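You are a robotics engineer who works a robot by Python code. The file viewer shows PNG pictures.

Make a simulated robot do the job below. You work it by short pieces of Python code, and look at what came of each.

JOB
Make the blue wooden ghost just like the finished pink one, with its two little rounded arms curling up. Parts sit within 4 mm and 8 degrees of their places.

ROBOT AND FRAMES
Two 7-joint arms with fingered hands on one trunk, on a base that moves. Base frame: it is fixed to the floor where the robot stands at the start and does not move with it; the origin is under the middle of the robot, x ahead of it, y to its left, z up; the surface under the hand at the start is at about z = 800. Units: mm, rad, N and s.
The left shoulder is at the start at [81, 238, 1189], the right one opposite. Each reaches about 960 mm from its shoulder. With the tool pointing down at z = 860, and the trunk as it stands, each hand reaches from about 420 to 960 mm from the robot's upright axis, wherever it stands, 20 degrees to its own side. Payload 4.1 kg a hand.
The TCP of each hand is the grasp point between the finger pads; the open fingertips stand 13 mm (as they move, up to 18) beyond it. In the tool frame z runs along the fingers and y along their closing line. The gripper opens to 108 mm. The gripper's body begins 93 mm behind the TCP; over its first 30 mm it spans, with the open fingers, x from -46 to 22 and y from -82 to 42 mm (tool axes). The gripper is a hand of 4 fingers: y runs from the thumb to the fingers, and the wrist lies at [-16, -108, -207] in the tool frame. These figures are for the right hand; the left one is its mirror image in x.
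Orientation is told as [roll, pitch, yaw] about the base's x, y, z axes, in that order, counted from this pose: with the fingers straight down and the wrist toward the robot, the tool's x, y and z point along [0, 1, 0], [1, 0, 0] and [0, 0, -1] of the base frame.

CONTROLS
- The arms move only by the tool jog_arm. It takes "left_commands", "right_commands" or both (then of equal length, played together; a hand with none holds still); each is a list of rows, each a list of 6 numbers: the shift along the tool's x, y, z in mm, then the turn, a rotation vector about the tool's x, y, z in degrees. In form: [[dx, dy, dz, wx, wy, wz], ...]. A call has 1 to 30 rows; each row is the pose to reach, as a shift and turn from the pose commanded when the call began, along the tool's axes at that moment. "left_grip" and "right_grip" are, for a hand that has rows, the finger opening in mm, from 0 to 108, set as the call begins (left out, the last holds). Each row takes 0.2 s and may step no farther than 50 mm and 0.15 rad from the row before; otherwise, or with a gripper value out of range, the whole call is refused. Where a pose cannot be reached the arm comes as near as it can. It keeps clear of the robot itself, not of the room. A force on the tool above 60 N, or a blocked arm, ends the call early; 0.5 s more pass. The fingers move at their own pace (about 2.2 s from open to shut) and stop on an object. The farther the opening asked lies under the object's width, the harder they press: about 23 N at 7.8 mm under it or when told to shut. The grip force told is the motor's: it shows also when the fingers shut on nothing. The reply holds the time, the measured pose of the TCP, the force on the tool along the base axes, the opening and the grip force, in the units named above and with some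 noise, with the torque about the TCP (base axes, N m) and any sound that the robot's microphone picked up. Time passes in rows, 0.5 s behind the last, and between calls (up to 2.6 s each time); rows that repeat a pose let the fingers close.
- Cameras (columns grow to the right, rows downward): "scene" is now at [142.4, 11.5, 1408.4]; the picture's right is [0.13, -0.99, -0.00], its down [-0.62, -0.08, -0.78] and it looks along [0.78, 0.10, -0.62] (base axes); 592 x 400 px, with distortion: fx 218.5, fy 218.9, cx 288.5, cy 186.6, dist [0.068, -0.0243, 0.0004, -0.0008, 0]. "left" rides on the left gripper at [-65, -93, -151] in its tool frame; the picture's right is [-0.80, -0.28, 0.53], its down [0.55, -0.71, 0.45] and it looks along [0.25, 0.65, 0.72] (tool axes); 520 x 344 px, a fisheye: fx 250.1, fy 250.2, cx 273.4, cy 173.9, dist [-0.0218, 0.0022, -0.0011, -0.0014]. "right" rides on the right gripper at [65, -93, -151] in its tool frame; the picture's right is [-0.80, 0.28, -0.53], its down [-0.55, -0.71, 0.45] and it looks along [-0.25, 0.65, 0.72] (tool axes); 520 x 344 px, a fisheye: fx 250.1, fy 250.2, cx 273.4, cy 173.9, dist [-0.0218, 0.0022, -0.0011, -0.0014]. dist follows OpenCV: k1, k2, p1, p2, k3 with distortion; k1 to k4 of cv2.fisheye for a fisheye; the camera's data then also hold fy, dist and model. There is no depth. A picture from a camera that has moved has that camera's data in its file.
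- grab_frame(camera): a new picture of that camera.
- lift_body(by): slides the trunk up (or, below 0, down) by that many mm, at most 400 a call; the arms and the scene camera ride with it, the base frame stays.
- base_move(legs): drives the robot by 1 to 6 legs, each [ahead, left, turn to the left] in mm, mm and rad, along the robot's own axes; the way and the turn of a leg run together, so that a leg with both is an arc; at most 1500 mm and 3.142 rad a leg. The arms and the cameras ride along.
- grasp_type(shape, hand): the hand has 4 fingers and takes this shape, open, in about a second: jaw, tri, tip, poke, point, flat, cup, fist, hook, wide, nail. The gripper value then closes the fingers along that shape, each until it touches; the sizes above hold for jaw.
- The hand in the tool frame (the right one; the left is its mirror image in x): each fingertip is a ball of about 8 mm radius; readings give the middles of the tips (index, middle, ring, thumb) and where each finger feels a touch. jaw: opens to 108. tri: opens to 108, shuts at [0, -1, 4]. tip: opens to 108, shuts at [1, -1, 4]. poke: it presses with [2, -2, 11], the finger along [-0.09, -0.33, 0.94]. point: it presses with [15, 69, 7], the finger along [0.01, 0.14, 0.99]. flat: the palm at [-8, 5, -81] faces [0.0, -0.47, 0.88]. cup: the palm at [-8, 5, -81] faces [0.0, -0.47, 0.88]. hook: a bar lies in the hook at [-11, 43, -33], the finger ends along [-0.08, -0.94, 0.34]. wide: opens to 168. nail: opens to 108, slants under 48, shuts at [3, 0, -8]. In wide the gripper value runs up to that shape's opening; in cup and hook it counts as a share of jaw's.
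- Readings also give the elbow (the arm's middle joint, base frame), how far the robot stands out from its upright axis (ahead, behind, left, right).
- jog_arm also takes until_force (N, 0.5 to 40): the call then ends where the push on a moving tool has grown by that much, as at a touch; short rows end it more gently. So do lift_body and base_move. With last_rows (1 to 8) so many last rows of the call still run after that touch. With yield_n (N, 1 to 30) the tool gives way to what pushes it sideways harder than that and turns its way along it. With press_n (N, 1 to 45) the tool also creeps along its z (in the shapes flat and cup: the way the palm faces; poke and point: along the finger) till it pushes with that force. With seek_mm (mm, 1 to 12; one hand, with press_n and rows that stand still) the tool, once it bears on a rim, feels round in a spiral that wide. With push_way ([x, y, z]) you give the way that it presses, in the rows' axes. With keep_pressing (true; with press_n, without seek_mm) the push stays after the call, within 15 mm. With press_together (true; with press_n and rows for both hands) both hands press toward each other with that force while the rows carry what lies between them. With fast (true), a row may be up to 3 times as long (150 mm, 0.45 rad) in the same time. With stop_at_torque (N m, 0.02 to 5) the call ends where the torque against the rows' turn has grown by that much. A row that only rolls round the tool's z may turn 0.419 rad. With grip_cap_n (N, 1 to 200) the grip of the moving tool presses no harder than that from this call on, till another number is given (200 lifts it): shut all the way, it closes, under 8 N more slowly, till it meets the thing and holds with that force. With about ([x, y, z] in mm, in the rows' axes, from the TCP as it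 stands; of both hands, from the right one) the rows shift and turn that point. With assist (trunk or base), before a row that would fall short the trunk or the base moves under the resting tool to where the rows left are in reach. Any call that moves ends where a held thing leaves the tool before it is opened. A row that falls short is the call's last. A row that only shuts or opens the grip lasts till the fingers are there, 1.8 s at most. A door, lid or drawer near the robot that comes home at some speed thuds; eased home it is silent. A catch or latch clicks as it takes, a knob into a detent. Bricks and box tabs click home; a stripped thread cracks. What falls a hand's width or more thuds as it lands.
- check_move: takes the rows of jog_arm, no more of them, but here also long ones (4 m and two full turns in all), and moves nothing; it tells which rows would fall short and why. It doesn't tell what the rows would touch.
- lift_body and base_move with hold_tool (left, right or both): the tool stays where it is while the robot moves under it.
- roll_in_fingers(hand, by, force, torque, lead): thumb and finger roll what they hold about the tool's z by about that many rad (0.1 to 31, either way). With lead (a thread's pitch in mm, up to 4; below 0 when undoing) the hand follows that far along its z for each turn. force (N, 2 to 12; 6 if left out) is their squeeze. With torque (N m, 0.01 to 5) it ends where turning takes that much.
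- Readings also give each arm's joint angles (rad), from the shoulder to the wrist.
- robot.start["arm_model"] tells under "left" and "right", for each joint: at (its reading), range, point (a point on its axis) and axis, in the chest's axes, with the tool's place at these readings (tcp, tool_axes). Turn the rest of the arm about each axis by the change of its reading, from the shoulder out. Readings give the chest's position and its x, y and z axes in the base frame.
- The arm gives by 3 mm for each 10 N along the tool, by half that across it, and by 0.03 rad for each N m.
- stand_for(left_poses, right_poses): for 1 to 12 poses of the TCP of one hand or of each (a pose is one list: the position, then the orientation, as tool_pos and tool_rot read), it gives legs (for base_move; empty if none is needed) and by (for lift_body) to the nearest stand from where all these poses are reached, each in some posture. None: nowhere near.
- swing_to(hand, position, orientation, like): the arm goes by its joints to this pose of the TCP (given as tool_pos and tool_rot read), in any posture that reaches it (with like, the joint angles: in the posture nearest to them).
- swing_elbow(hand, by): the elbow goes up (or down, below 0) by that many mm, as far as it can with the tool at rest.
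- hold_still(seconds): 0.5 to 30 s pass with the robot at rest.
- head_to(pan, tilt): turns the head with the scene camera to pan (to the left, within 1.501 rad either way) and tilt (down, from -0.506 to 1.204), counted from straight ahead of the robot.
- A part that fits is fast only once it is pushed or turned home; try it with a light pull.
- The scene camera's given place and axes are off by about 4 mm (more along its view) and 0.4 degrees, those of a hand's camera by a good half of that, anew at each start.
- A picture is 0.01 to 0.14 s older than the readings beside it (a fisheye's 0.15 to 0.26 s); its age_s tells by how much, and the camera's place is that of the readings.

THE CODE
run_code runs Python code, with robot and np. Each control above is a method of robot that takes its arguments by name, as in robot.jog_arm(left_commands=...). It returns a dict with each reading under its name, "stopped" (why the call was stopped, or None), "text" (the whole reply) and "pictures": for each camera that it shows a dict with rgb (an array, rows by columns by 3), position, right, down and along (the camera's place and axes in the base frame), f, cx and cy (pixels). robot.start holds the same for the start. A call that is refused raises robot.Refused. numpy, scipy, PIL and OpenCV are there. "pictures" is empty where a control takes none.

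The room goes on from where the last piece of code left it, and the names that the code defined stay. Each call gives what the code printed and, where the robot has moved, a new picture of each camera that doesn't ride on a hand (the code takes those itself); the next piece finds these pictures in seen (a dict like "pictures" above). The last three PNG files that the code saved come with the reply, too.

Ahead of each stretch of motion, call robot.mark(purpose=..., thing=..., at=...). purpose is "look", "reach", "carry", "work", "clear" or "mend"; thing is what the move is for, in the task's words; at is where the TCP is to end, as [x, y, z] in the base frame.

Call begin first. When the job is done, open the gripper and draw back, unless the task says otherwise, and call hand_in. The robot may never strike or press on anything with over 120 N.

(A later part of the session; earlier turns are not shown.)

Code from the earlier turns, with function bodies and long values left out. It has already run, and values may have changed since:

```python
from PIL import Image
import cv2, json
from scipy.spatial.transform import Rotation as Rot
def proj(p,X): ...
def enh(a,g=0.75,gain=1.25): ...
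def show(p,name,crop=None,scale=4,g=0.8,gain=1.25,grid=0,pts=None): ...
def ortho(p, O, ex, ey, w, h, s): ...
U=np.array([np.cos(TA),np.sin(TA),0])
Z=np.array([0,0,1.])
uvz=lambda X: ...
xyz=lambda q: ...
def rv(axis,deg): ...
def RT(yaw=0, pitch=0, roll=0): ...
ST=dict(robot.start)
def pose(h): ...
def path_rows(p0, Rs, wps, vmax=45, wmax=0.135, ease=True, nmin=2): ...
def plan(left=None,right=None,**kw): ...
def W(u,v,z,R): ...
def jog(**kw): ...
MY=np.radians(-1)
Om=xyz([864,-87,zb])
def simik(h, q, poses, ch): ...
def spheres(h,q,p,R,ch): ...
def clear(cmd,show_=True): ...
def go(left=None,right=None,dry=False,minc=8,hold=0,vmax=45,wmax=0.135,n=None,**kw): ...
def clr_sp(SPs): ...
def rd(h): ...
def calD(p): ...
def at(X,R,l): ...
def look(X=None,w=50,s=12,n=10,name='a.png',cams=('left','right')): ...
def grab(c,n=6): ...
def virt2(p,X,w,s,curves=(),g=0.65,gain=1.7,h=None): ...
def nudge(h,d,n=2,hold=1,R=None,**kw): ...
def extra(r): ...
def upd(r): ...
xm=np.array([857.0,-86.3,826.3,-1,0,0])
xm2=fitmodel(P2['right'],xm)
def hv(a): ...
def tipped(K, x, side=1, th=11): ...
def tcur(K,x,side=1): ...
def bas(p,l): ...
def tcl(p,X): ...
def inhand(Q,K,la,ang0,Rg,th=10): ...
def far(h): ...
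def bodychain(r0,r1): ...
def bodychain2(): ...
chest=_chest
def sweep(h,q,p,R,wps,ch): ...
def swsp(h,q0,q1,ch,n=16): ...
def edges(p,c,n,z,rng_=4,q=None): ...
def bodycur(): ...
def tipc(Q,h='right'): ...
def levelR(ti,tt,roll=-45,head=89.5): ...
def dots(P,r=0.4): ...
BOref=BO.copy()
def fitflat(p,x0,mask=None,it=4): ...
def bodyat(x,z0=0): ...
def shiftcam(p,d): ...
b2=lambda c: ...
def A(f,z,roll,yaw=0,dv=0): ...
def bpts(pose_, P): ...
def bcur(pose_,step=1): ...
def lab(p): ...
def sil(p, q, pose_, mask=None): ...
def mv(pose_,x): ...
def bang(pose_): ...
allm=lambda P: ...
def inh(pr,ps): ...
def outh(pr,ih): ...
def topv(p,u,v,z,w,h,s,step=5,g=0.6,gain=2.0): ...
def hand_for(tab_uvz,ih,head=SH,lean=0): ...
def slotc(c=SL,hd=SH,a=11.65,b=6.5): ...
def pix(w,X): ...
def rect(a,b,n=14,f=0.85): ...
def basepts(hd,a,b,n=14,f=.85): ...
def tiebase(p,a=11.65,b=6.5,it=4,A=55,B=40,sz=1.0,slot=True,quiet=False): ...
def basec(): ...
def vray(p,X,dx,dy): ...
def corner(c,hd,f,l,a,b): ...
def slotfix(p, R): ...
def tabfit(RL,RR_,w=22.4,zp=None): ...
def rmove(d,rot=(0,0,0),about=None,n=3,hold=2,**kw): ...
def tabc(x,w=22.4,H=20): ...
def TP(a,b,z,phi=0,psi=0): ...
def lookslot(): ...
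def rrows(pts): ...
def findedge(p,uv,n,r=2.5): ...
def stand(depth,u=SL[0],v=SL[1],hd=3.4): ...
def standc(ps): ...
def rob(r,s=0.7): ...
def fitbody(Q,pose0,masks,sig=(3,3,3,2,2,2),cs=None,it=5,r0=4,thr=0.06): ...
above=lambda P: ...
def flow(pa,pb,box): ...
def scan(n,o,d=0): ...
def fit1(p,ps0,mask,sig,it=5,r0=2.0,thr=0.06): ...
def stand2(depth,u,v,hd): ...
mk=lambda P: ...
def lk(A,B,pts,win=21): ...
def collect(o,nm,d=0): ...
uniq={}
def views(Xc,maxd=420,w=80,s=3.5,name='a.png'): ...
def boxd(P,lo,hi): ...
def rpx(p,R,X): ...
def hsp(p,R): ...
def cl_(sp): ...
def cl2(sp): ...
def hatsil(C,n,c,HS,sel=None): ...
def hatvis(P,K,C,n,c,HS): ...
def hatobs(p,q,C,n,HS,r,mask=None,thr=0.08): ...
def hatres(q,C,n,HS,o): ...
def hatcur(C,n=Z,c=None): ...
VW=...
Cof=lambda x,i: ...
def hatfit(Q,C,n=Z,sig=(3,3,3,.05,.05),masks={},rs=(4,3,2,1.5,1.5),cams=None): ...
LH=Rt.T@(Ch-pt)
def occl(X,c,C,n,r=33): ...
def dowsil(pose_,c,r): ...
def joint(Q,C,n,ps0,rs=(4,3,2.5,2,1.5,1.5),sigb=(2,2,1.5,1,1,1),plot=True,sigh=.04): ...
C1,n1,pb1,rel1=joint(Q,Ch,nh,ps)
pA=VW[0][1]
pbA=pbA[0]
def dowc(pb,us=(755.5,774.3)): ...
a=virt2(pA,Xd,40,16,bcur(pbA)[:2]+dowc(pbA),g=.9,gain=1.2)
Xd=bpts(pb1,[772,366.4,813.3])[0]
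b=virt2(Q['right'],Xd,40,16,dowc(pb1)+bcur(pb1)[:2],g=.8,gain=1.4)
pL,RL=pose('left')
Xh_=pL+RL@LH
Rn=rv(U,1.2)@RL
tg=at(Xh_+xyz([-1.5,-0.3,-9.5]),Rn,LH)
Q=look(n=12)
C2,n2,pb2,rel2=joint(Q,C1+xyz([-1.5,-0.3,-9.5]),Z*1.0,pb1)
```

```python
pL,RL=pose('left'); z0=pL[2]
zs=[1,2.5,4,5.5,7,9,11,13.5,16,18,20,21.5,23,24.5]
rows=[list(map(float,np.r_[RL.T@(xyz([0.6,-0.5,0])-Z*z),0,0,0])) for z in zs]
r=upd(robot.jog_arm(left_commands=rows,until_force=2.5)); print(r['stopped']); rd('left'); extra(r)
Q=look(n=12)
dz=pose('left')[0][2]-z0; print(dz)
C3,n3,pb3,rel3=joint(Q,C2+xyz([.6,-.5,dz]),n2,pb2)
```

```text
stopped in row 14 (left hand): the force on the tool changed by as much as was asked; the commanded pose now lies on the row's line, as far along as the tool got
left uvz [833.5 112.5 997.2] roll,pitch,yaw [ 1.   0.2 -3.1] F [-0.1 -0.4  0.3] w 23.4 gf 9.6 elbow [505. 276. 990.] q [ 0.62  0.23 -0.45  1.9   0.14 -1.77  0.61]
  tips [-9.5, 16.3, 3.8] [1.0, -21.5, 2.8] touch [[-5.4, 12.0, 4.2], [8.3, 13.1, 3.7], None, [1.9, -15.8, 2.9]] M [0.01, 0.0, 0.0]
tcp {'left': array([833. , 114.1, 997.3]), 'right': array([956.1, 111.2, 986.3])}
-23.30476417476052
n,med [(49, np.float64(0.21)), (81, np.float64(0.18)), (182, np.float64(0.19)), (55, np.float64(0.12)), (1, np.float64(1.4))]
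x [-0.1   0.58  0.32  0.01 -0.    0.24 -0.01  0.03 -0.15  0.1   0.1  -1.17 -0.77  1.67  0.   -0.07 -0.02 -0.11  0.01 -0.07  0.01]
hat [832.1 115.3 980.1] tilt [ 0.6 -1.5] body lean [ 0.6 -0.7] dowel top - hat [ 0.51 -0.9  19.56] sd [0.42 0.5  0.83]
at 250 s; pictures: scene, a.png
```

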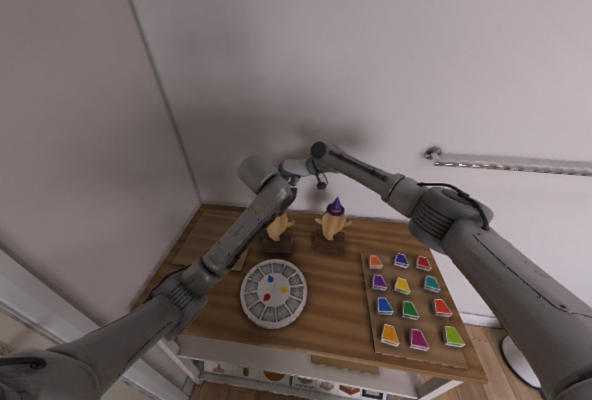

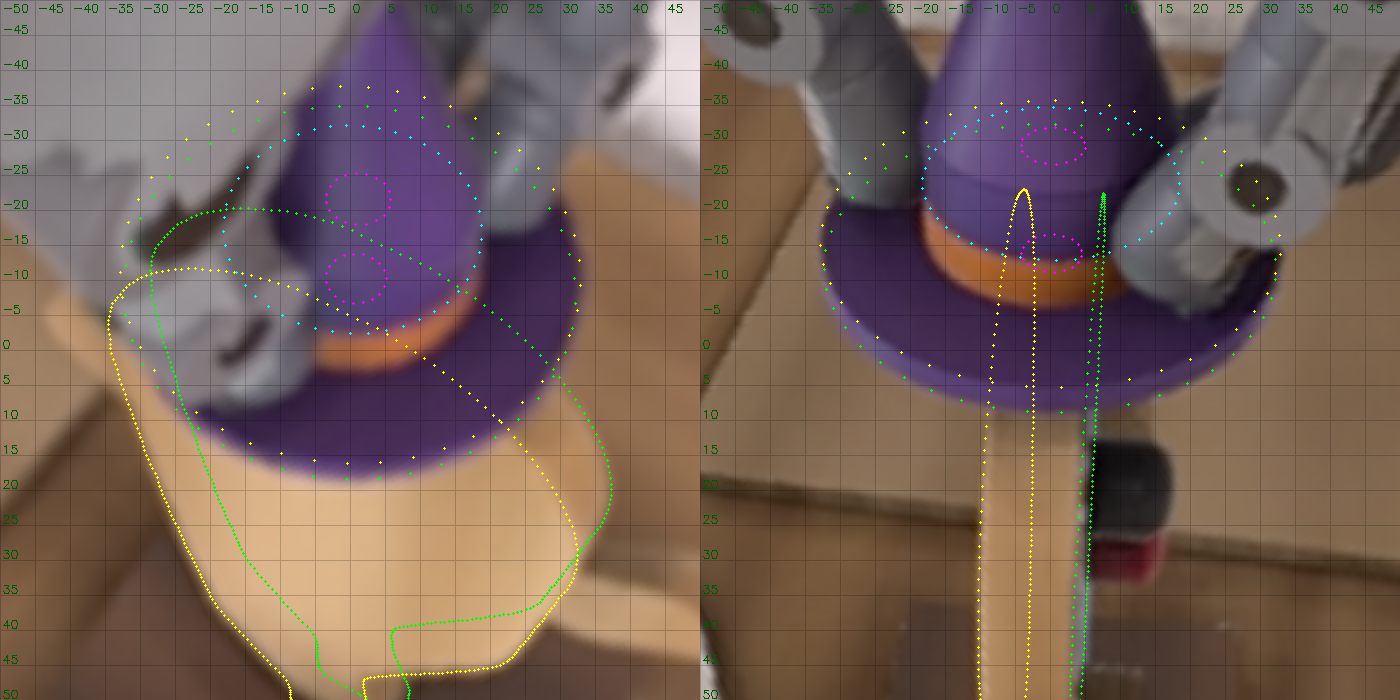

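```python
robot.mark(purpose='work',thing='purple hat: press it home on the dowel',at=[float(x) for x in pose('left')[0]-Z*2])
r=jog(left_commands=[[0]*6]*7,press_n=15); rd('left'); extra(r); print(r.get('left_mean force'))
Q=look(n=12)
C4,n4,pb4,rel4=joint(Q,C3,n3,pb3)
```

```text
left uvz [833.7 111.  996.4] roll,pitch,yaw [ 1.1  0.6 -3.1] F [-0.1  1.2 15.7] w 25.2 gf 10.3 elbow [501. 278. 990.] q [ 0.62  0.23 -0.45  1.9   0.14 -1.76  0.61]
  tips [-9.5, 16.3, 3.8] [0.8, -22.9, 1.4] touch [[-6.0, 13.2, 7.1], [9.3, 13.1, 5.9], None, [-0.1, -21.4, 7.2]] M [0.05, 0.05, 0.03]
[-0.01, 0.08, 13.51]
tcp {'left': array([833.3, 114. , 996.3]), 'right': array([954.5, 109.7, 987.1])}
n,med [(47, np.float64(0.23)), (83, np.float64(0.19)), (190, np.float64(0.23)), (55, np.float64(0.12)), (0, 0)]
x [-0.55 -1.26  0.72 -0.01 -0.02 -0.51 -1.17  0.34 -0.11 -0.25 -0.05 -1.18 -1.66  1.63 -0.05 -0.02 -0.09 -0.04 -0.04 -0.12  0.  ]
hat [831.6 114.1 980.8] tilt [ 0.2 -2.7] body lean [ 0.3 -0.5] dowel top - hat [ 0.31 -0.69 19.17] sd [0.38 0.51 0.81]
at 252 s; pictures: scene, a.png
```

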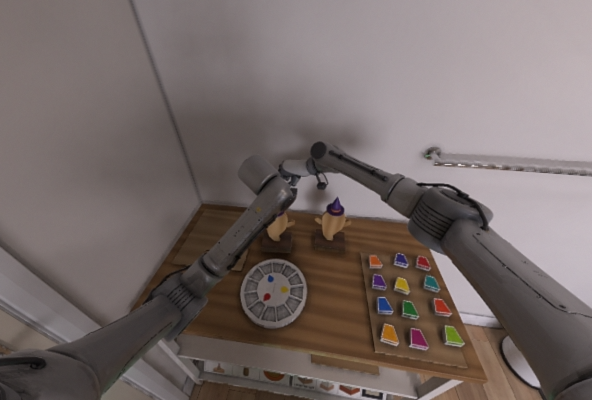

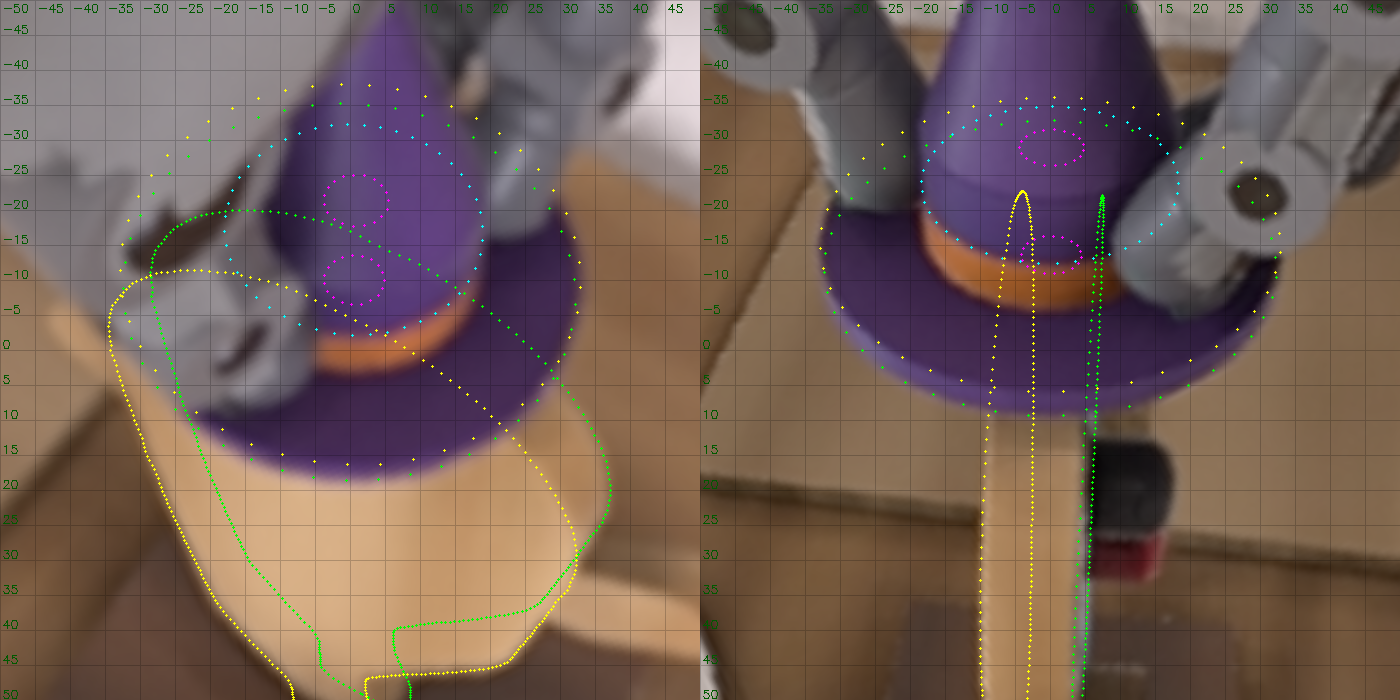

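```python
r=jog(left_commands=[[0]*6]*6,left_grip=33,press_n=15); rd('left'); extra(r); print(r.get('left_mean force')); print(ST['left_fingertips'])
Q=look(n=12)
C5,n5,pb5,rel5=joint(Q,C4,n4,pb4)
```

```text
left uvz [833.9 110.5 996.1] roll,pitch,yaw [ 1.1  0.5 -2.9] F [ 0.1 -0.8 12.6] w 32.4 gf 0.0 elbow [501. 278. 990.] q [ 0.62  0.23 -0.45  1.9   0.14 -1.76  0.61]
  tips [-10.5, 21.1, 4.5] [2.1, -27.9, 2.8] touch [[-5.4, 22.9, 13.3], [13.5, 18.7, 12.2], None, [1.3, -27.8, 10.4]] M [-0.03, -0.09, -0.02]
[-0.2, -0.46, 12.96]
[[-10.5, 21.1, 4.5], [9.0, 22.2, 4.3], [27.8, -4.1, -70.6], [2.1, -27.9, 2.8]]
tcp {'left': array([833.5, 113.5, 996. ]), 'right': array([954.7, 109.7, 987.1])}
n,med [(39, np.float64(0.23)), (84, np.float64(0.14)), (180, np.float64(0.16)), (54, np.float64(0.1)), (0, 0)]
x [ 1.43  0.22  0.01  0.01  0.    0.93  0.01  0.21 -0.37  0.35 -0.05 -1.25 -1.85  1.97 -0.07  0.03 -0.1  -0.05 -0.06  0.03  0.  ]
hat [833.  114.3 980.8] tilt [ 0.7 -2.6] body lean [ 0.7 -0.2] dowel top - hat [ 0.14 -0.53 19.39] sd [0.4  0.49 0.83]
at 254 s; pictures: scene, a.png
```

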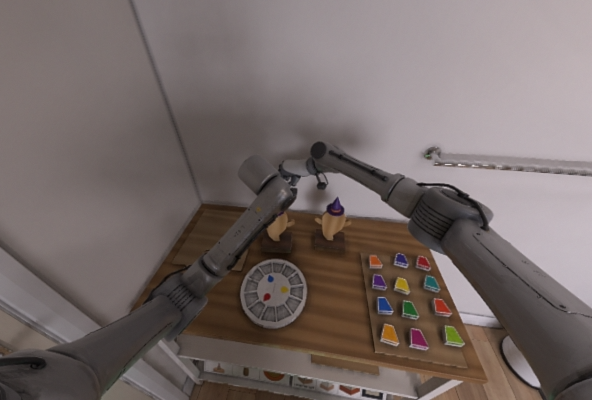

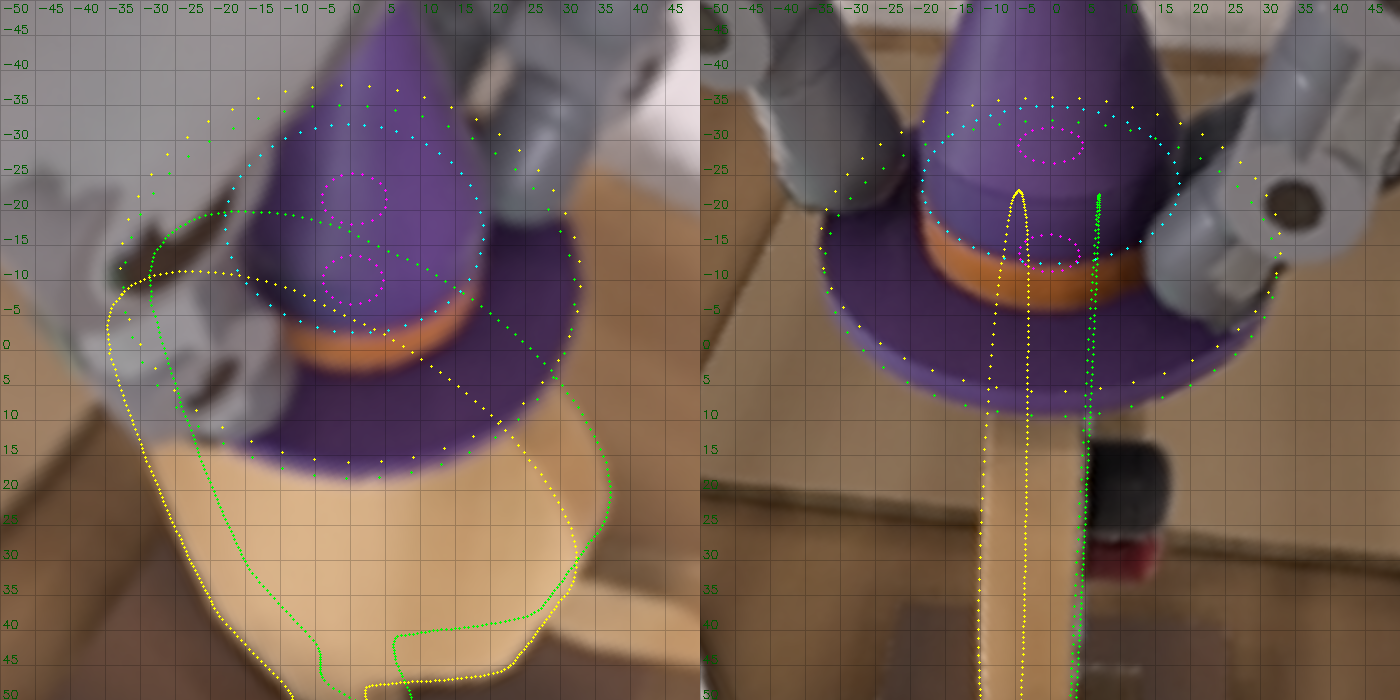

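```python
pL,RL=pose('left'); w_=np.degrees(Rot.from_matrix(RL.T@rv(U,-2.0)@RL).as_rotvec())
rows=[list(map(float,np.r_[0,0,0,w_*k])) for k in(.5,1,1,1,1,1)]
r=jog(left_commands=rows,left_grip=29,press_n=25,about=[0,0,15]); rd('left'); extra(r); print(r.get('left_mean force')); print(ST['left_fingertips'])
Q=look(n=12)
C6,n6,pb6,rel6=joint(Q,C5,Z*1.0,pb5)
```

```text
left uvz [834.2 112.8 995.5] roll,pitch,yaw [-0.8  0.7 -3. ] F [-1.  -0.3 24.4] w 30.1 gf 6.9 elbow [498. 276. 991.] q [ 0.61  0.23 -0.43  1.9   0.16 -1.74  0.61]
  tips [-9.2, 16.6, 2.5] [2.1, -27.9, 2.8] touch [[-6.4, 15.8, 10.3], [10.4, 15.6, 7.2], None, [4.2, -28.3, 10.8]] M [0.06, 0.14, 0.03]
[-0.71, -0.53, 24.14]
[[-9.2, 16.6, 2.5], [8.9, 19.1, 2.7], [27.3, -5.0, -70.3], [2.1, -27.9, 2.8]]
tcp {'left': array([833.6, 113.5, 994.8]), 'right': array([953.7, 110.1, 987.5])}
n,med [(38, np.float64(0.22)), (82, np.float64(0.18)), (180, np.float64(0.17)), (58, np.float64(0.09)), (0, 0)]
x [-0.1   0.86 -0.46 -0.   -0.02 -0.12  0.8  -0.27  0.19 -0.05  0.09 -1.37 -0.99  0.83 -0.08 -0.01  0.   -0.06  0.03 -0.13  0.  ]
hat [832.9 115.2 980.3] tilt [-0.3 -1. ] body lean [ 0.6 -0.4] dowel top - hat [ 0.07 -0.78 19.57] sd [0.42 0.52 0.88]
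at 256 s; pictures: scene, a.png
```

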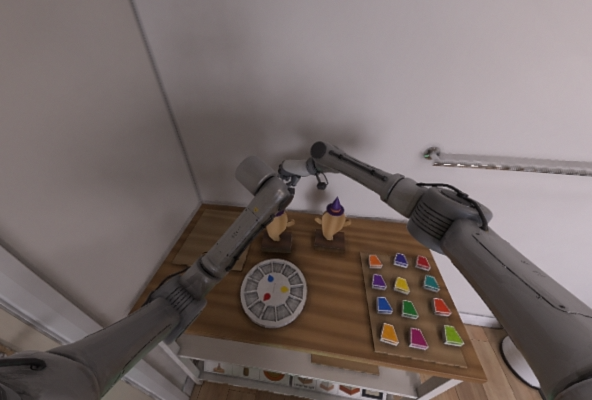

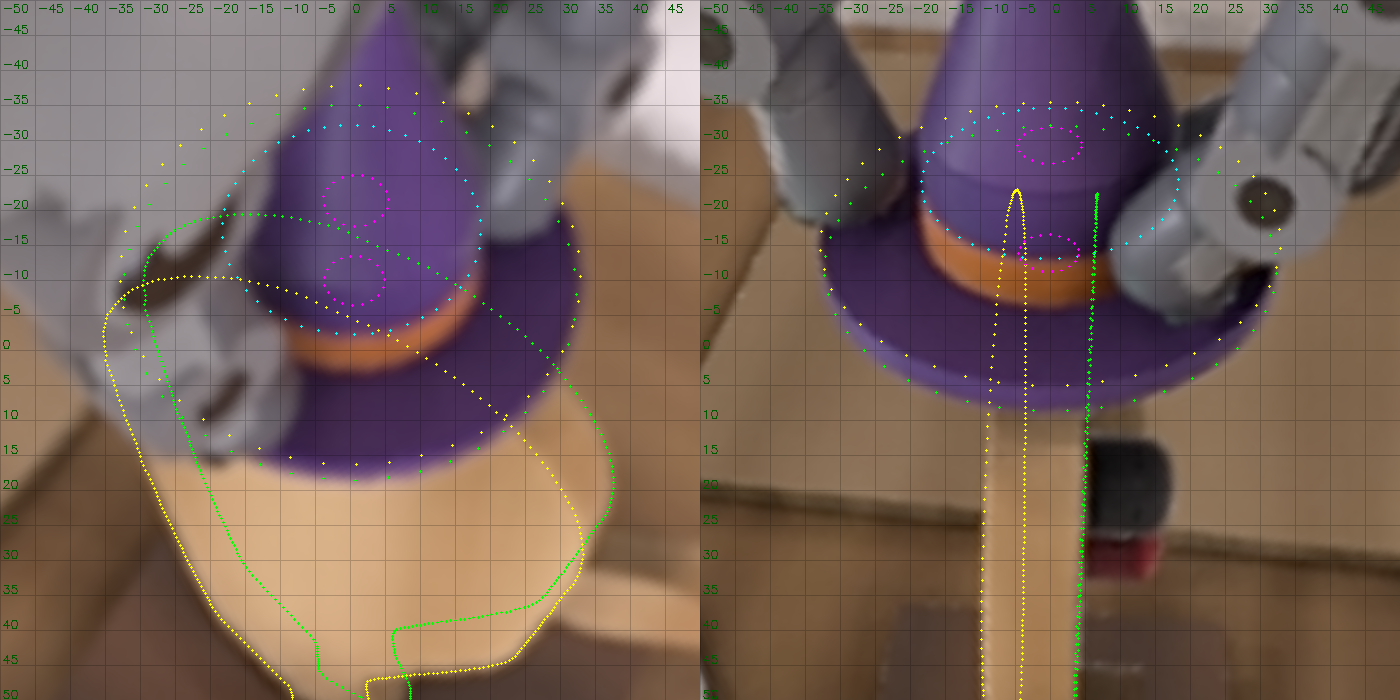

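```python
def pick(Xc,cond,n=4,w=130,s=3.5):
    out=[];pos=[]
    for nm,p in uniq.values():
        if p.get('model')!='fisheye' or not cond(nm,uvz(np.array(p['position']))): continue
        d=Xc-np.array(p['position']);D=np.linalg.norm(d)
        if d@np.array(p['along'])<0.3*D: continue
        uv=proj(p,Xc)[0]
        if not(15<uv[0]<505 and 12<uv[1]<332): continue
        if any(np.linalg.norm(np.array(p['position'])-a)<15 for a in pos): continue
        pos.append(np.array(p['position'])); d/=D; ex=np.cross(d,Z); ex/=np.linalg.norm(ex); ey=np.cross(d,ex)
        im=enh(ortho(p,Xc,ex,ey,w,w,s),0.7,1.5).copy(); cv2.putText(im,'%s %s'%(nm,uvz(np.array(p['position'])).round()),(2,12),0,0.45,(255,0,0),1); out.append(im)
    return out
a=pick(xyz([875,-84,930]),lambda nm,c:c[0]>850)
b=pick(xyz([835,366,822]),lambda nm,c:nm.split('.')[0] in('QG','Qh2','Qg2','QBASE'))
print(len(a),len(b))
if a: Image.fromarray(np.hstack(a[:3])).save('a.png')
Image.fromarray(np.hstack(b[:3])).save('b.png')
```

```text
0 5
at 256 s; pictures: b.png
```

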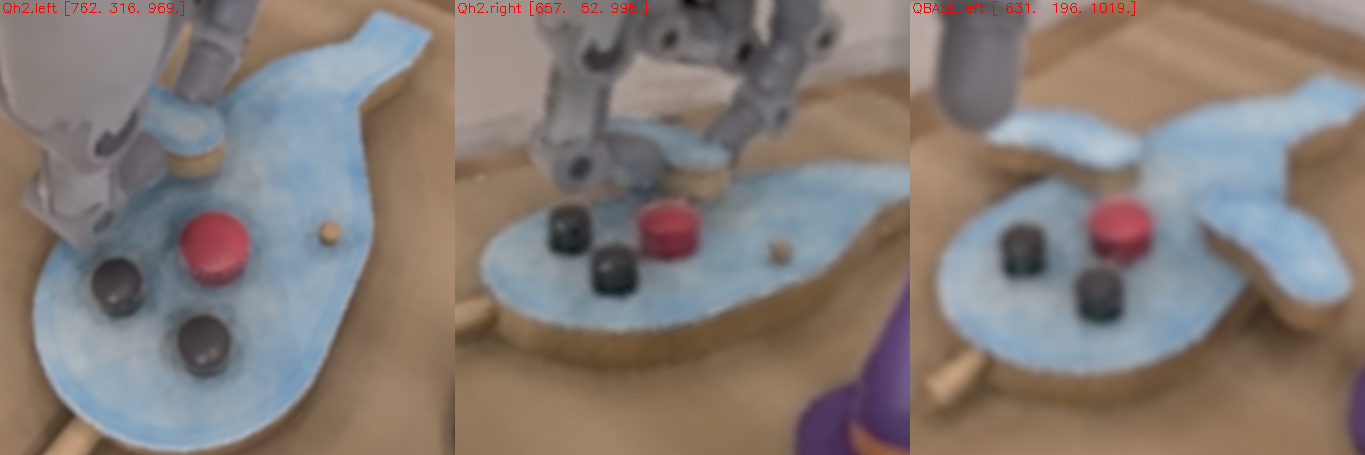

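```python
ch=chest(); pL,RL=pose('left'); pR,RR=pose('right')
print(robot.check_move(left_commands=[[0]*6],right_commands=[[0]*6])['text']); print(pL,pR)
WL1=[(pL+Z*88,RL)]; WR1=[W(952,100,1075,RT(84,18,-7))]
WL2=[W(800,150,1076,RT(-4,3)),W(735,225,1040,RT(-10,14))]
WR2=[W(900,55,1098,RT(80,14,-4)),W(800,-50,1098,RT(68,12,0)),W(725,-150,1060,RT(52,14,0))]
for h,Ws,(p_,R_) in(('left',[[(pL+Z*76,RL)],WL2],(pL,RL)),('right',[WR1,WR2],(pR,RR))):
    q_=np.array(ST[h+'_joint angles']); out=[]
    for w in Ws:
        S_,f=path_rows(p_,R_,w); PP=[f(t) for t in np.linspace(0,1,9)]; o=simik(h,q_,PP,ch); q_=o[-1][0]; p_,R_=PP[-1]
        SP=[spheres(h,a[0],b[0],b[1],ch) for a,b in zip(o,PP)]; out+=SP
        print(h,'err',round(max(x[1] for x in o),1),q_,uvz(SP[-1][0][1]).round(),{k:v for k,v in clr_sp(SP).items() if v[0]<90})
    globals()['SP_'+h]=out
print([min(round(float(np.linalg.norm(a[1]-b[1])-a[2]-b[2])) for a in A_ for b in B_) for A_,B_ in zip(SP_left,SP_right)])
for X in(xyz([835,115,1010]),xyz([835,115,830]),xyz([861,-84,1010]),xyz([861,-84,830])): print(pix(WL2[-1],X),np.round(rpx(*WR2[-1],X)))
```

```text
every row is in reach
left fingertips at the last pose, as now bent (base frame): [[855.0, -46.0, 979.0], [861.0, -29.0, 979.0], [842.0, -5.0, 1052.0], [814.0, -25.0, 979.0]]
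right fingertips at the last pose, as now bent (base frame): [[961.0, -52.0, 982.0], [953.0, -81.0, 1043.0], [968.0, -91.0, 1052.0], [959.0, -61.0, 979.0]]
[840.65 -32.98 994.83] [958.33 -57.22 987.51]
left err 0.0 [ 0.74  0.23 -0.36  1.93  0.23 -1.9   0.6 ] [ 535.  269. 1026.] {}
left err 0.0 [ 0.3   0.4  -0.21  2.39  0.27 -1.68  0.4 ] [392. 364. 952.] {'lwall': (66, 'elbow', 8), 'lever': (44, 'elbow', 8)}
right err 0.0 [ 1.4   0.38 -1.08  1.01  1.91 -0.82 -0.83] [ 644. -262. 1253.] {'bwall': (39, 'hand', 7), 'model': (18, 'cam', 0)}
right err 0.0 [ 1.09  1.32 -1.34  2.34  0.77 -0.54  0.75] [ 466. -570. 1288.] {'bwall': (39, 'hand', 0)}
[38, 38, 39, 39, 39, 40, 40, 41, 41, 41, 42, 58, 90, 129, 172, 215, 256, 302]
(array([ 599.,  183., 1164.]), 290, 338, 120) [243.  98.]
(array([ 599.,  183., 1164.]), 415, 385, 203) [200. 162.]
(array([ 599.,  183., 1164.]), 405, 425, 34) [301. 191.]
(array([ 599.,  183., 1164.]), 502, 450, 123) [239. 248.]
at 256 s; pictures: scene
```

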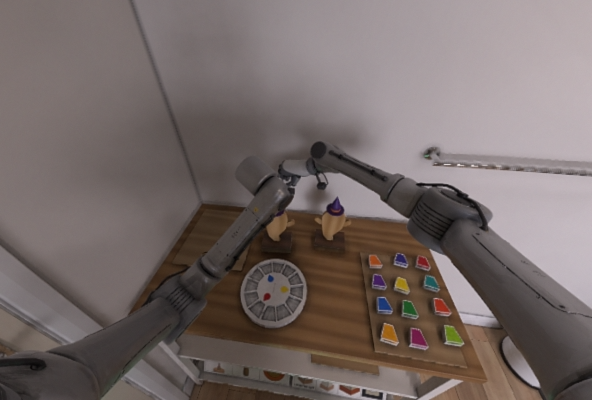

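```python
robot.mark(purpose='clear',thing='purple hat: let go and draw both hands back',at=[float(x) for x in xyz([765,215,1055])])
r=go(left=WL1,right=WR1,n=6,left_grip=35)
ch=chest()
WL2=[W(808,152,1074,RT(-3,3)),W(765,215,1055,RT(-5,10))]
WR2=[W(900,65,1100,RT(80,14,-4)),W(820,5,1112,RT(72,12,0)),W(755,-45,1105,RT(62,12,0))]
print(clear(plan(left=WL2,right=WR2,vmax=35)))
Q=look(n=12); show(Q['left'],'a.png',scale=2); show(Q['right'],'b.png',scale=2)
```

```text
left 6 rows {'lwall': (168, 'elbow', 0), 'bwall': (151, 'fing', 0), 'table': (123, 'elbow', 0), 'lever': (154, 'elbow', 0), 'model': (117, 'fing', 0)} maxerr 0.0 0.0 q [ 0.76  0.23 -0.35  1.94  0.24 -1.92  0.6 ] elbow [ 542.  267. 1033.]
right 6 rows {'lwall': (378, 'fing', 0), 'bwall': (39, 'hand', 4), 'table': (229, 'hand', 0), 'lever': (642, 'fing', 0), 'model': (26, 'cam', 0)} maxerr 0.0 0.0 q [ 1.4   0.38 -1.08  1.01  1.91 -0.82 -0.83] elbow [ 644. -262. 1253.]
arms (np.float64(38.504665665171316), 'hand', 'hand', 0)
left uvz [ 834.3  113.7 1072.2] roll,pitch,yaw [-0.9  0.2 -3.1] F [-0.2 -0.3 -1. ] w 34.9 gf 0.0 elbow [ 537.  265. 1024.] q [ 0.74  0.22 -0.36  1.96  0.23 -1.93  0.61]
  tips [[-10.0, 25.6, 4.8], [9.1, 24.7, 3.8], [26.7, -8.5, -60.0], [1.3, -25.9, 2.7]]
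right uvz [ 954.3  101.9 1072.3] roll,pitch,yaw [-7.  18.  84.1] F [-0.2 -0.5  0.1] w 0.1 gf 22.2 elbow [ 647. -269. 1254.] q [ 1.41  0.41 -1.09  1.06  1.9  -0.8  -0.8 ]
  tips [[2.2, 3.1, 4.4], [-9.2, -3.5, -62.5], [-27.3, -4.8, -71.4], [1.1, -7.6, 3.4]]
left 10 rows {'lwall': (83, 'elbow', 9), 'bwall': (153, 'fing', 0), 'table': (113, 'elbow', 9), 'lever': (70, 'elbow', 9), 'model': (146, 'fing', 0)} maxerr 0.0 0.0 q [ 0.45  0.37 -0.25  2.3   0.23 -1.81  0.48] elbow [447. 347. 970.]
right 10 rows {'lwall': (386, 'fing', 0), 'bwall': (42, 'hand', 0), 'table': (315, 'hand', 0), 'lever': (621, 'fing', 9), 'model': (93, 'hand', 0)} maxerr 0.0 0.0 q [ 1.37  1.08 -1.39  2.21  1.09 -0.6   0.58] elbow [ 556. -494. 1320.]
arms (np.float64(40.01786014992727), 'fing', 'fing', 1)
42
tcp {'left': array([ 834.1,  114.6, 1072.7]), 'right': array([ 954.4,   99.9, 1072.9])}
at 258 s; pictures: scene, a.png, b.png
```

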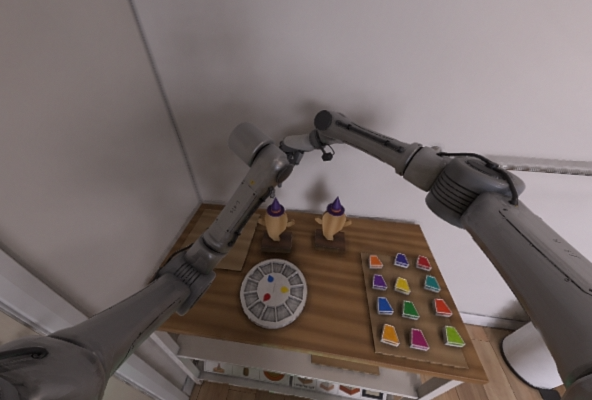

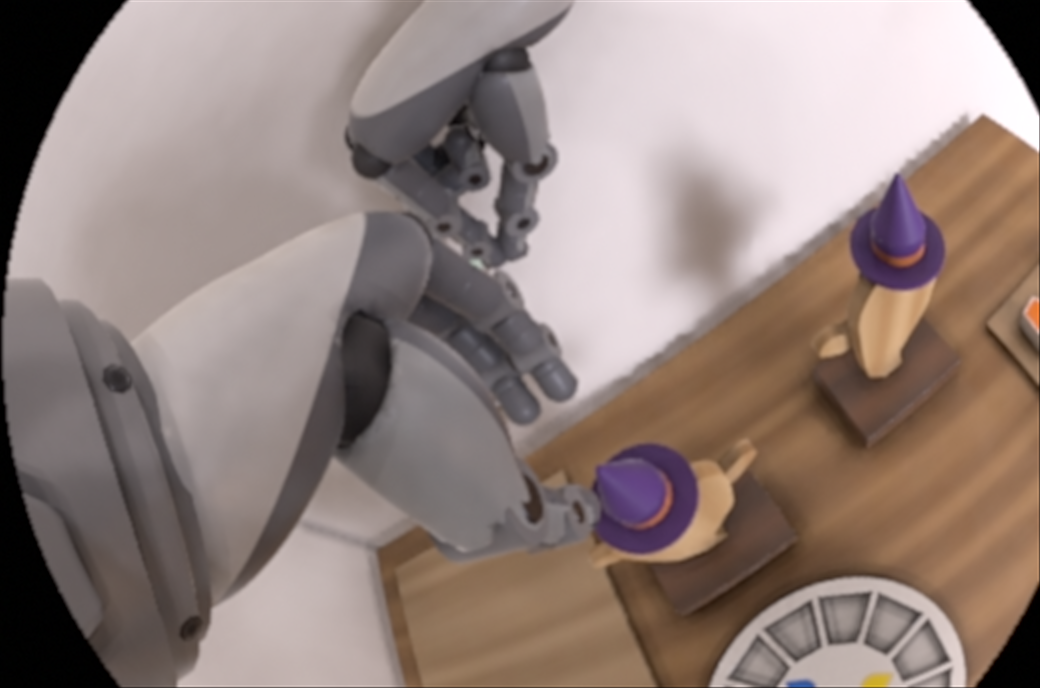

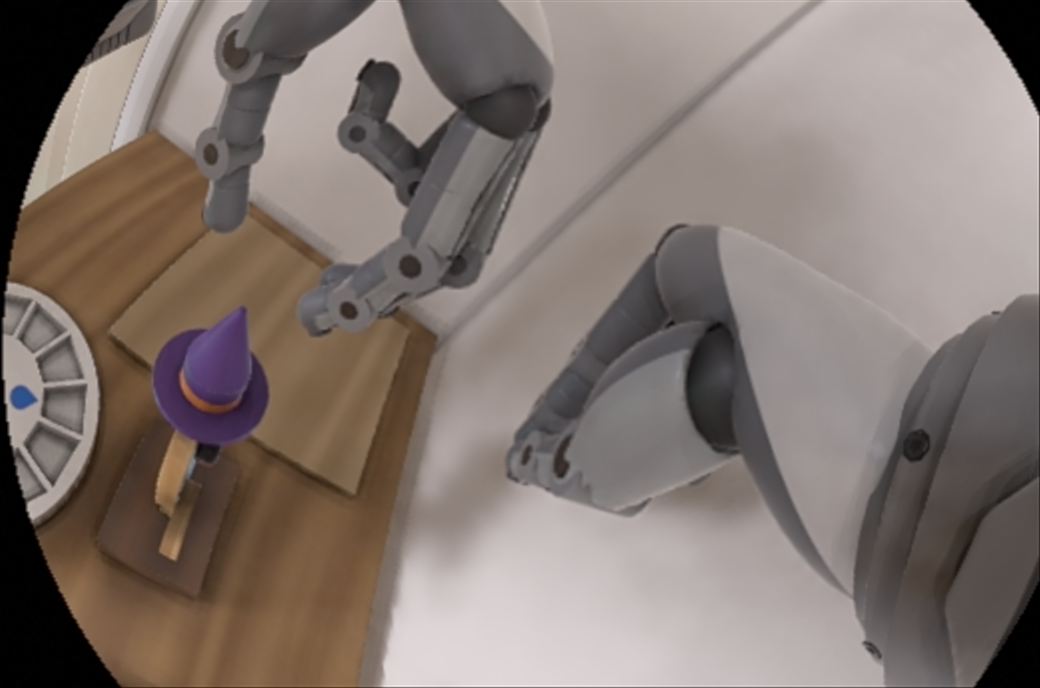

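```python
QF1=dict(Q); S=grab('scene',16); QF1['scene']=S
print(xm,xm2 if 'xm2' in globals() else None)
Cb,nb=hatfit(QF1,xyz([833,114.5,980]),sig=(4,4,4,.05,.05),cams=['left','right'],rs=(6,4,3,2,1.5))
Cm,nm_=hatfit(QF1,xyz([861,-84,979]),sig=(5,5,4,.05,.05),cams=['left'],rs=(7,5,4,3,2,1.5))
print('left+scene'); Cb2,nb2=hatfit(QF1,Cb,sig=(4,4,4,.05,.05),cams=['left','scene'],rs=(2,1.5,1.5)); Cm2,nm2=hatfit(QF1,Cm,sig=(4,4,4,.05,.05),cams=['left','scene'],rs=(2,1.5,1.5))
Image.fromarray(np.hstack([virt2(S,C-Z*55,260,2.8,hatcur(C,n),g=.75,gain=1.5,h=280) for C,n in((Cb2,nb2),(Cm2,nm2))])).save('a.png')
print([k for k in('stand2','ps','Um','Vm','Om','MY') if k in globals()],MY,Om)
```

```text
[857.  -86.3 826.3  -1.    0.    0. ] [856.47 -85.38 827.09   0.22   0.15   1.68]
hat [832.59 114.05 979.76] tilt u,v deg [ 0.4 -1.2] {'left': (116, np.float64(0.58)), 'right': (128, np.float64(0.24))} sd [0.11 0.19 0.26 0.26 0.39]
hat [864.62 -87.39 977.12] tilt u,v deg [-0.5  0.1] {'left': (119, np.float64(0.13))} sd [0.47 0.52 0.87 0.41 0.47]
left+scene
hat [833.23 114.99 979.53] tilt u,v deg [1.2 0.3] {'left': (114, np.float64(0.33)), 'scene': (123, np.float64(0.28))} sd [0.31 0.21 0.71 0.54 0.62]
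hat [862.99 -85.35 980.1 ] tilt u,v deg [-0.3 -0.1] {'left': (117, np.float64(0.3)), 'scene': (117, np.float64(0.41))} sd [0.42 0.43 0.63 0.54 0.54]
['stand2', 'ps', 'Um', 'Vm', 'Om', 'MY'] -0.017453292519943295 [ 835.77 -235.71  824.5 ]
at 258 s; pictures: a.png
```

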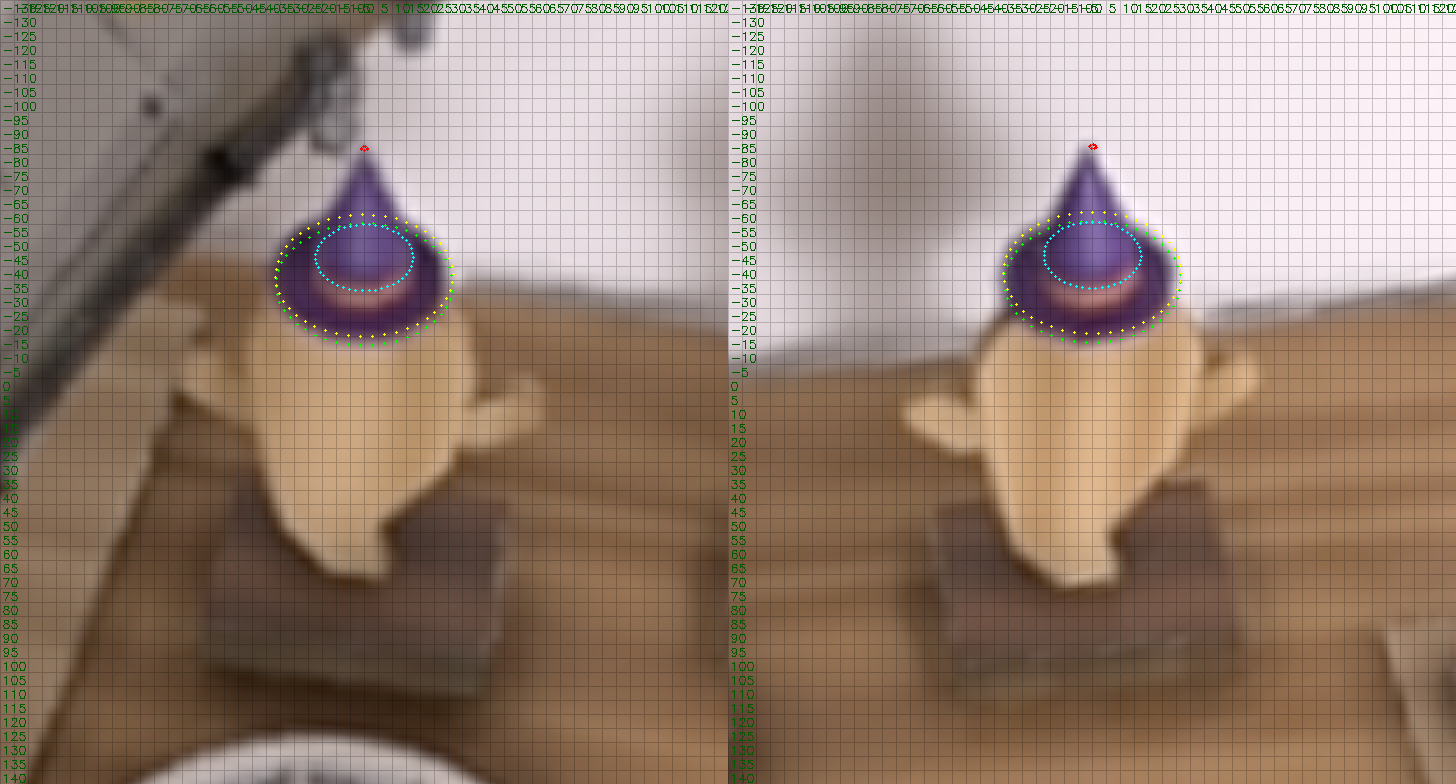

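```python
r=go(left=WL2,right=WR2,vmax=32,hold=1,left_grip=108,right_grip=108,grip_cap_n=200)
Q=look(n=14); S=grab('scene',16)
show(S,'a.png',scale=2); show(Q['left'],'b.png',scale=2); show(Q['right'],'c.png',scale=2)
```

```text
left 11 rows {'lwall': (83, 'elbow', 10), 'bwall': (153, 'fing', 0), 'table': (113, 'elbow', 10), 'lever': (70, 'elbow', 10), 'model': (147, 'fing', 0)} maxerr 0.0 0.0 q [ 0.45  0.37 -0.25  2.3   0.23 -1.81  0.48] elbow [447. 347. 970.]
right 11 rows {'lwall': (387, 'fing', 0), 'bwall': (42, 'hand', 0), 'table': (316, 'hand', 0), 'lever': (621, 'fing', 10), 'model': (93, 'hand', 0)} maxerr 0.0 0.0 q [ 1.37  1.08 -1.39  2.21  1.09 -0.6   0.58] elbow [ 556. -494. 1320.]
arms (np.float64(40.49042057839148), 'fing', 'fing', 1)
left uvz [ 765.9  212.6 1052.5] roll,pitch,yaw [ 0.1  9.9 -5.2] F [-0.5  0.1 -0.6] w 104.2 gf 0.1 elbow [443. 344. 969.] q [ 0.44  0.37 -0.25  2.3   0.22 -1.8   0.48]
  tips [[-9.8, 60.9, 4.2], [8.2, 62.0, 3.2], [26.7, -8.5, -60.0], [7.0, -61.1, 2.3]]
right uvz [ 756.6  -44.6 1101.3] roll,pitch,yaw [ 0.2 12.3 62.4] F [ 1.   0.9 -0.4] w 105.6 gf 0.1 elbow [ 557. -497. 1302.] q [ 1.31  1.06 -1.32  2.21  1.09 -0.65  0.55]
  tips [[0.2, 60.8, 3.4], [-9.1, -4.4, -51.3], [-27.3, -7.5, -59.6], [-7.0, -61.3, 2.5]]
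tcp {'left': array([ 765.5,  213.7, 1052.6]), 'right': array([ 756.2,  -45.6, 1102.2])}
at 261 s; pictures: scene, a.png, b.png, c.png
```

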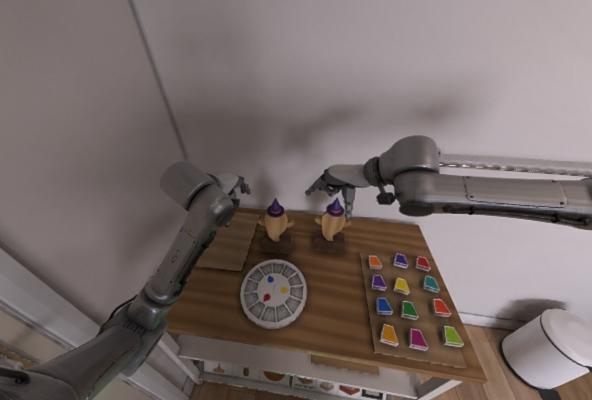

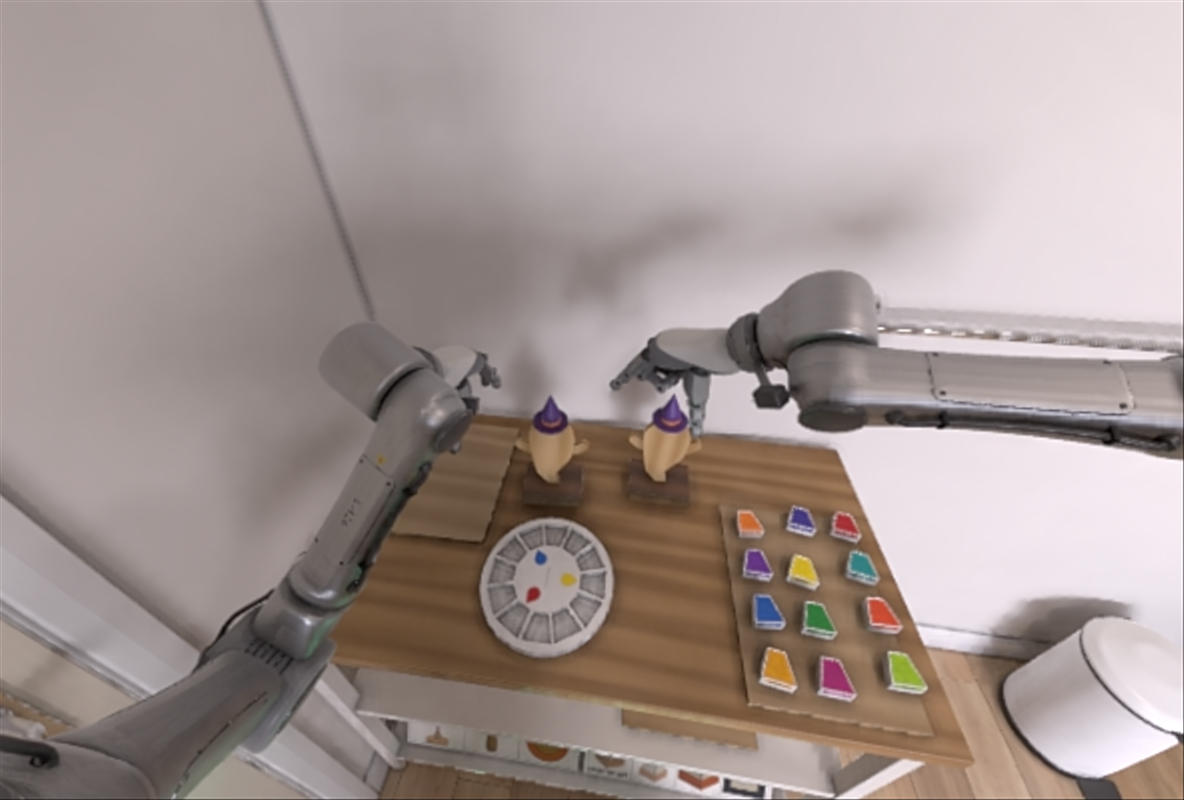

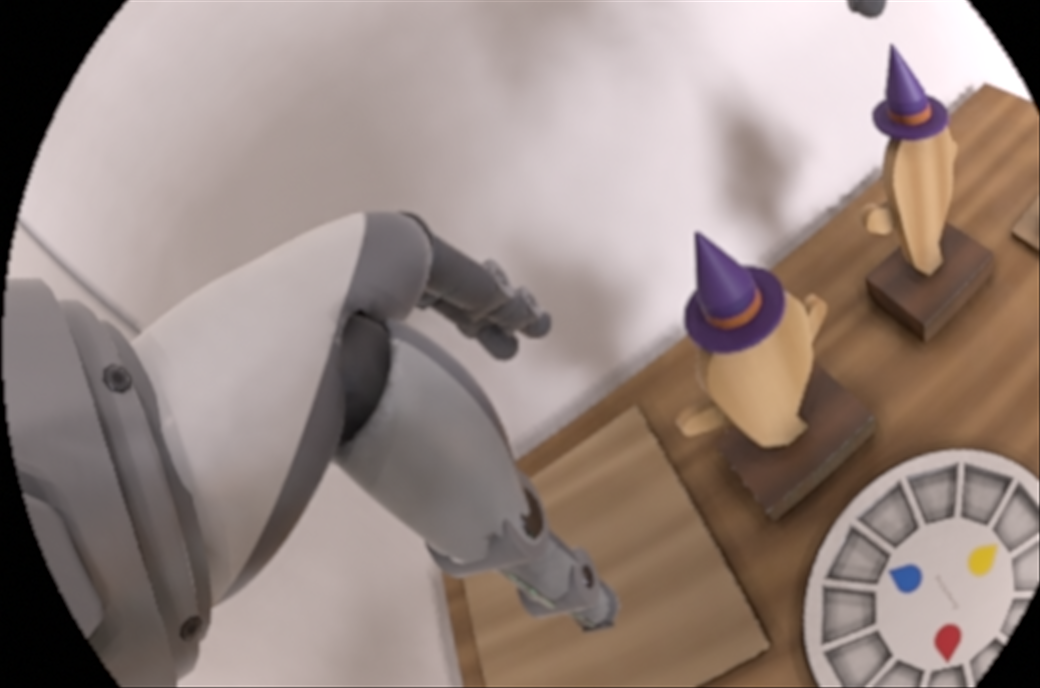

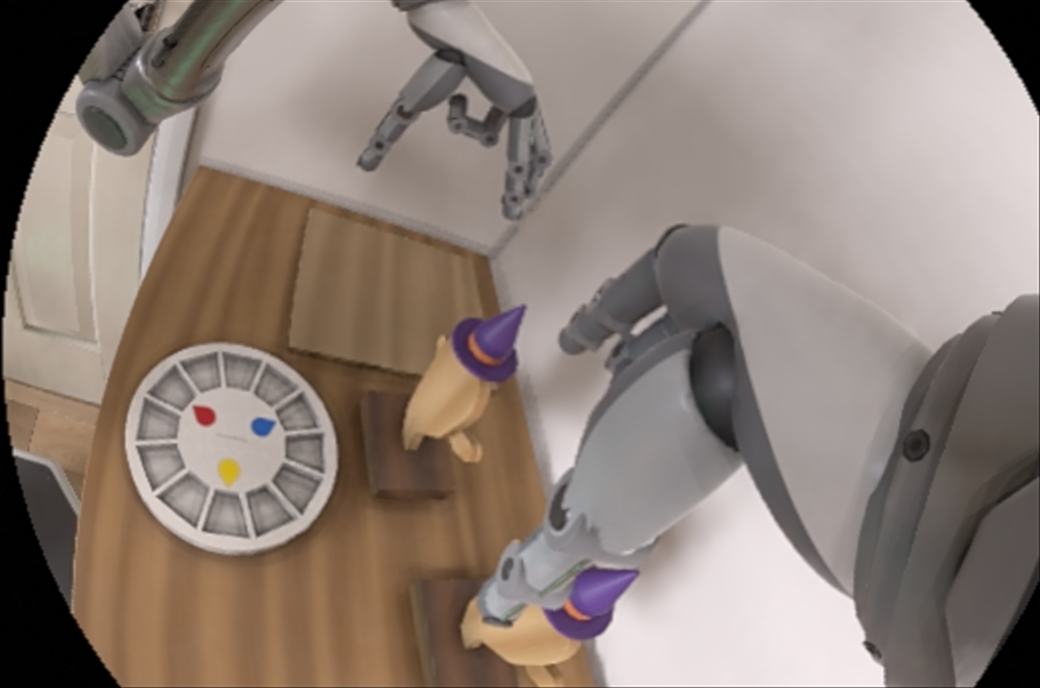

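```python
QF=dict(Q,scene=S)
mk_=lambda P:(P[:,0]<922)&(P[:,0]>815)
Cb,nb=hatfit(QF,xyz([833,114.5,980]),sig=(4,4,4,.05,.05),cams=['left','right'],rs=(5,4,3,2,1.5))
Cm,nm_=hatfit(QF,xyz([863,-85,979]),sig=(4,4,4,.05,.05),cams=['left','right'],rs=(5,4,3,2,1.5),masks={'right':lambda P,K,uv:(uv[:,1]>296)|(uv[:,0]>303)})
pbB=fitbody(QF,pb6,{'left':mk_,'right':mk_,'scene':mk_},sig=(3,3,3,2,2,2),cs={'left':1,'right':1,'scene':2},it=5,r0=3)[0]
pbM=fitbody(QF,stand(20.5,863,-85,-0.5),{'left':mk_,'scene':mk_},sig=(4,4,3,2,2,2),cs={'left':1,'scene':2},it=5,r0=3)[0]
for nm,pb,C in(('blue',pbB,Cb),('pink',pbM,Cm)):
    print(nm); bang(pb); print('  head top',uvz(bpts(pb,[774.3,366.4,813.3])[0]).round(1),'hat - head top',uvz(C-bpts(pb,[774.3,366.4,813.3])[0]).round(1))
rows_=[]
for c in('left','scene'):
    ims=[]
    for pb,C,n in((pbB,Cb,nb),(pbM,Cm,nm_)):
        q=calD(QF[c]); Xc=bpts(pb,[830,366,813])[0]; d=Xc-q['position']; D=np.linalg.norm(d); d/=D; ex=np.cross(d,Z); ex/=np.linalg.norm(ex); ey=np.cross(d,ex); s=2.8; w,h=200,230
        im=enh(ortho(q,Xc,ex,ey,w,h,s),.75,1.5).copy()
        for cv_,col in bcur(pb,3)[1:]+hatcur(C,n)[::3]:
            cc=np.atleast_2d(cv_)-q['position']; k=D/(cc@d)
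            for a in np.stack([(cc@ex)*k*s+w*s/2,(cc@ey)*k*s+h*s/2],1): cv2.circle(im,(int(round(a[0])),int(round(a[1]))),1,col,-1)
        ims.append(im)
    rows_.append(np.hstack(ims))
Image.fromarray(rows_[0]).save('a.png'); Image.fromarray(rows_[1]).save('b.png')
```

```text
hat [832.99 114.46 979.02] tilt u,v deg [ 0.5 -1.6] {'left': (127, np.float64(0.32)), 'right': (128, np.float64(0.22))} sd [0.26 0.17 0.21 0.48 0.32]
hat [862.77 -85.39 979.53] tilt u,v deg [ 0.4 -0.6] {'left': (122, np.float64(0.3)), 'right': (82, np.float64(0.17))} sd [0.31 0.22 0.24 0.49 0.36]
fit [ 0.78 -0.66 -0.66  0.66 -0.09  0.29  0.05  0.53  0.1  -0.01 -0.02  0.11 -0.52 -1.74 -0.55] {'left': 148, 'right': 193, 'scene': 163} med 0.168
fit [-1.71 -0.15  1.32  0.04 -0.5  -0.24  0.18  0.31 -0.13 -0.28 -1.21 -0.04] {'left': 198, 'scene': 160} med 0.132
blue
tab dir [-0.01  0.01 -1.  ] lean fwd -0.5 left 0.4 face heading 4.8 contact [835.3 114.2 942.2] tab end [832.  114.7 807.2]
  head top [833.5 113.4 980.4] hat - head top [-0.5  1.1 -1.4]
pink
tab dir [ 0.01  0.   -1.  ] lean fwd 0.5 left 0.0 face heading -0.7 contact [863.5 -84.8 942.6] tab end [862.5 -85.  807.6]
  head top [860.9 -85.2 980.8] hat - head top [ 1.8 -0.2 -1.3]
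at 261 s; pictures: a.png, b.png
```

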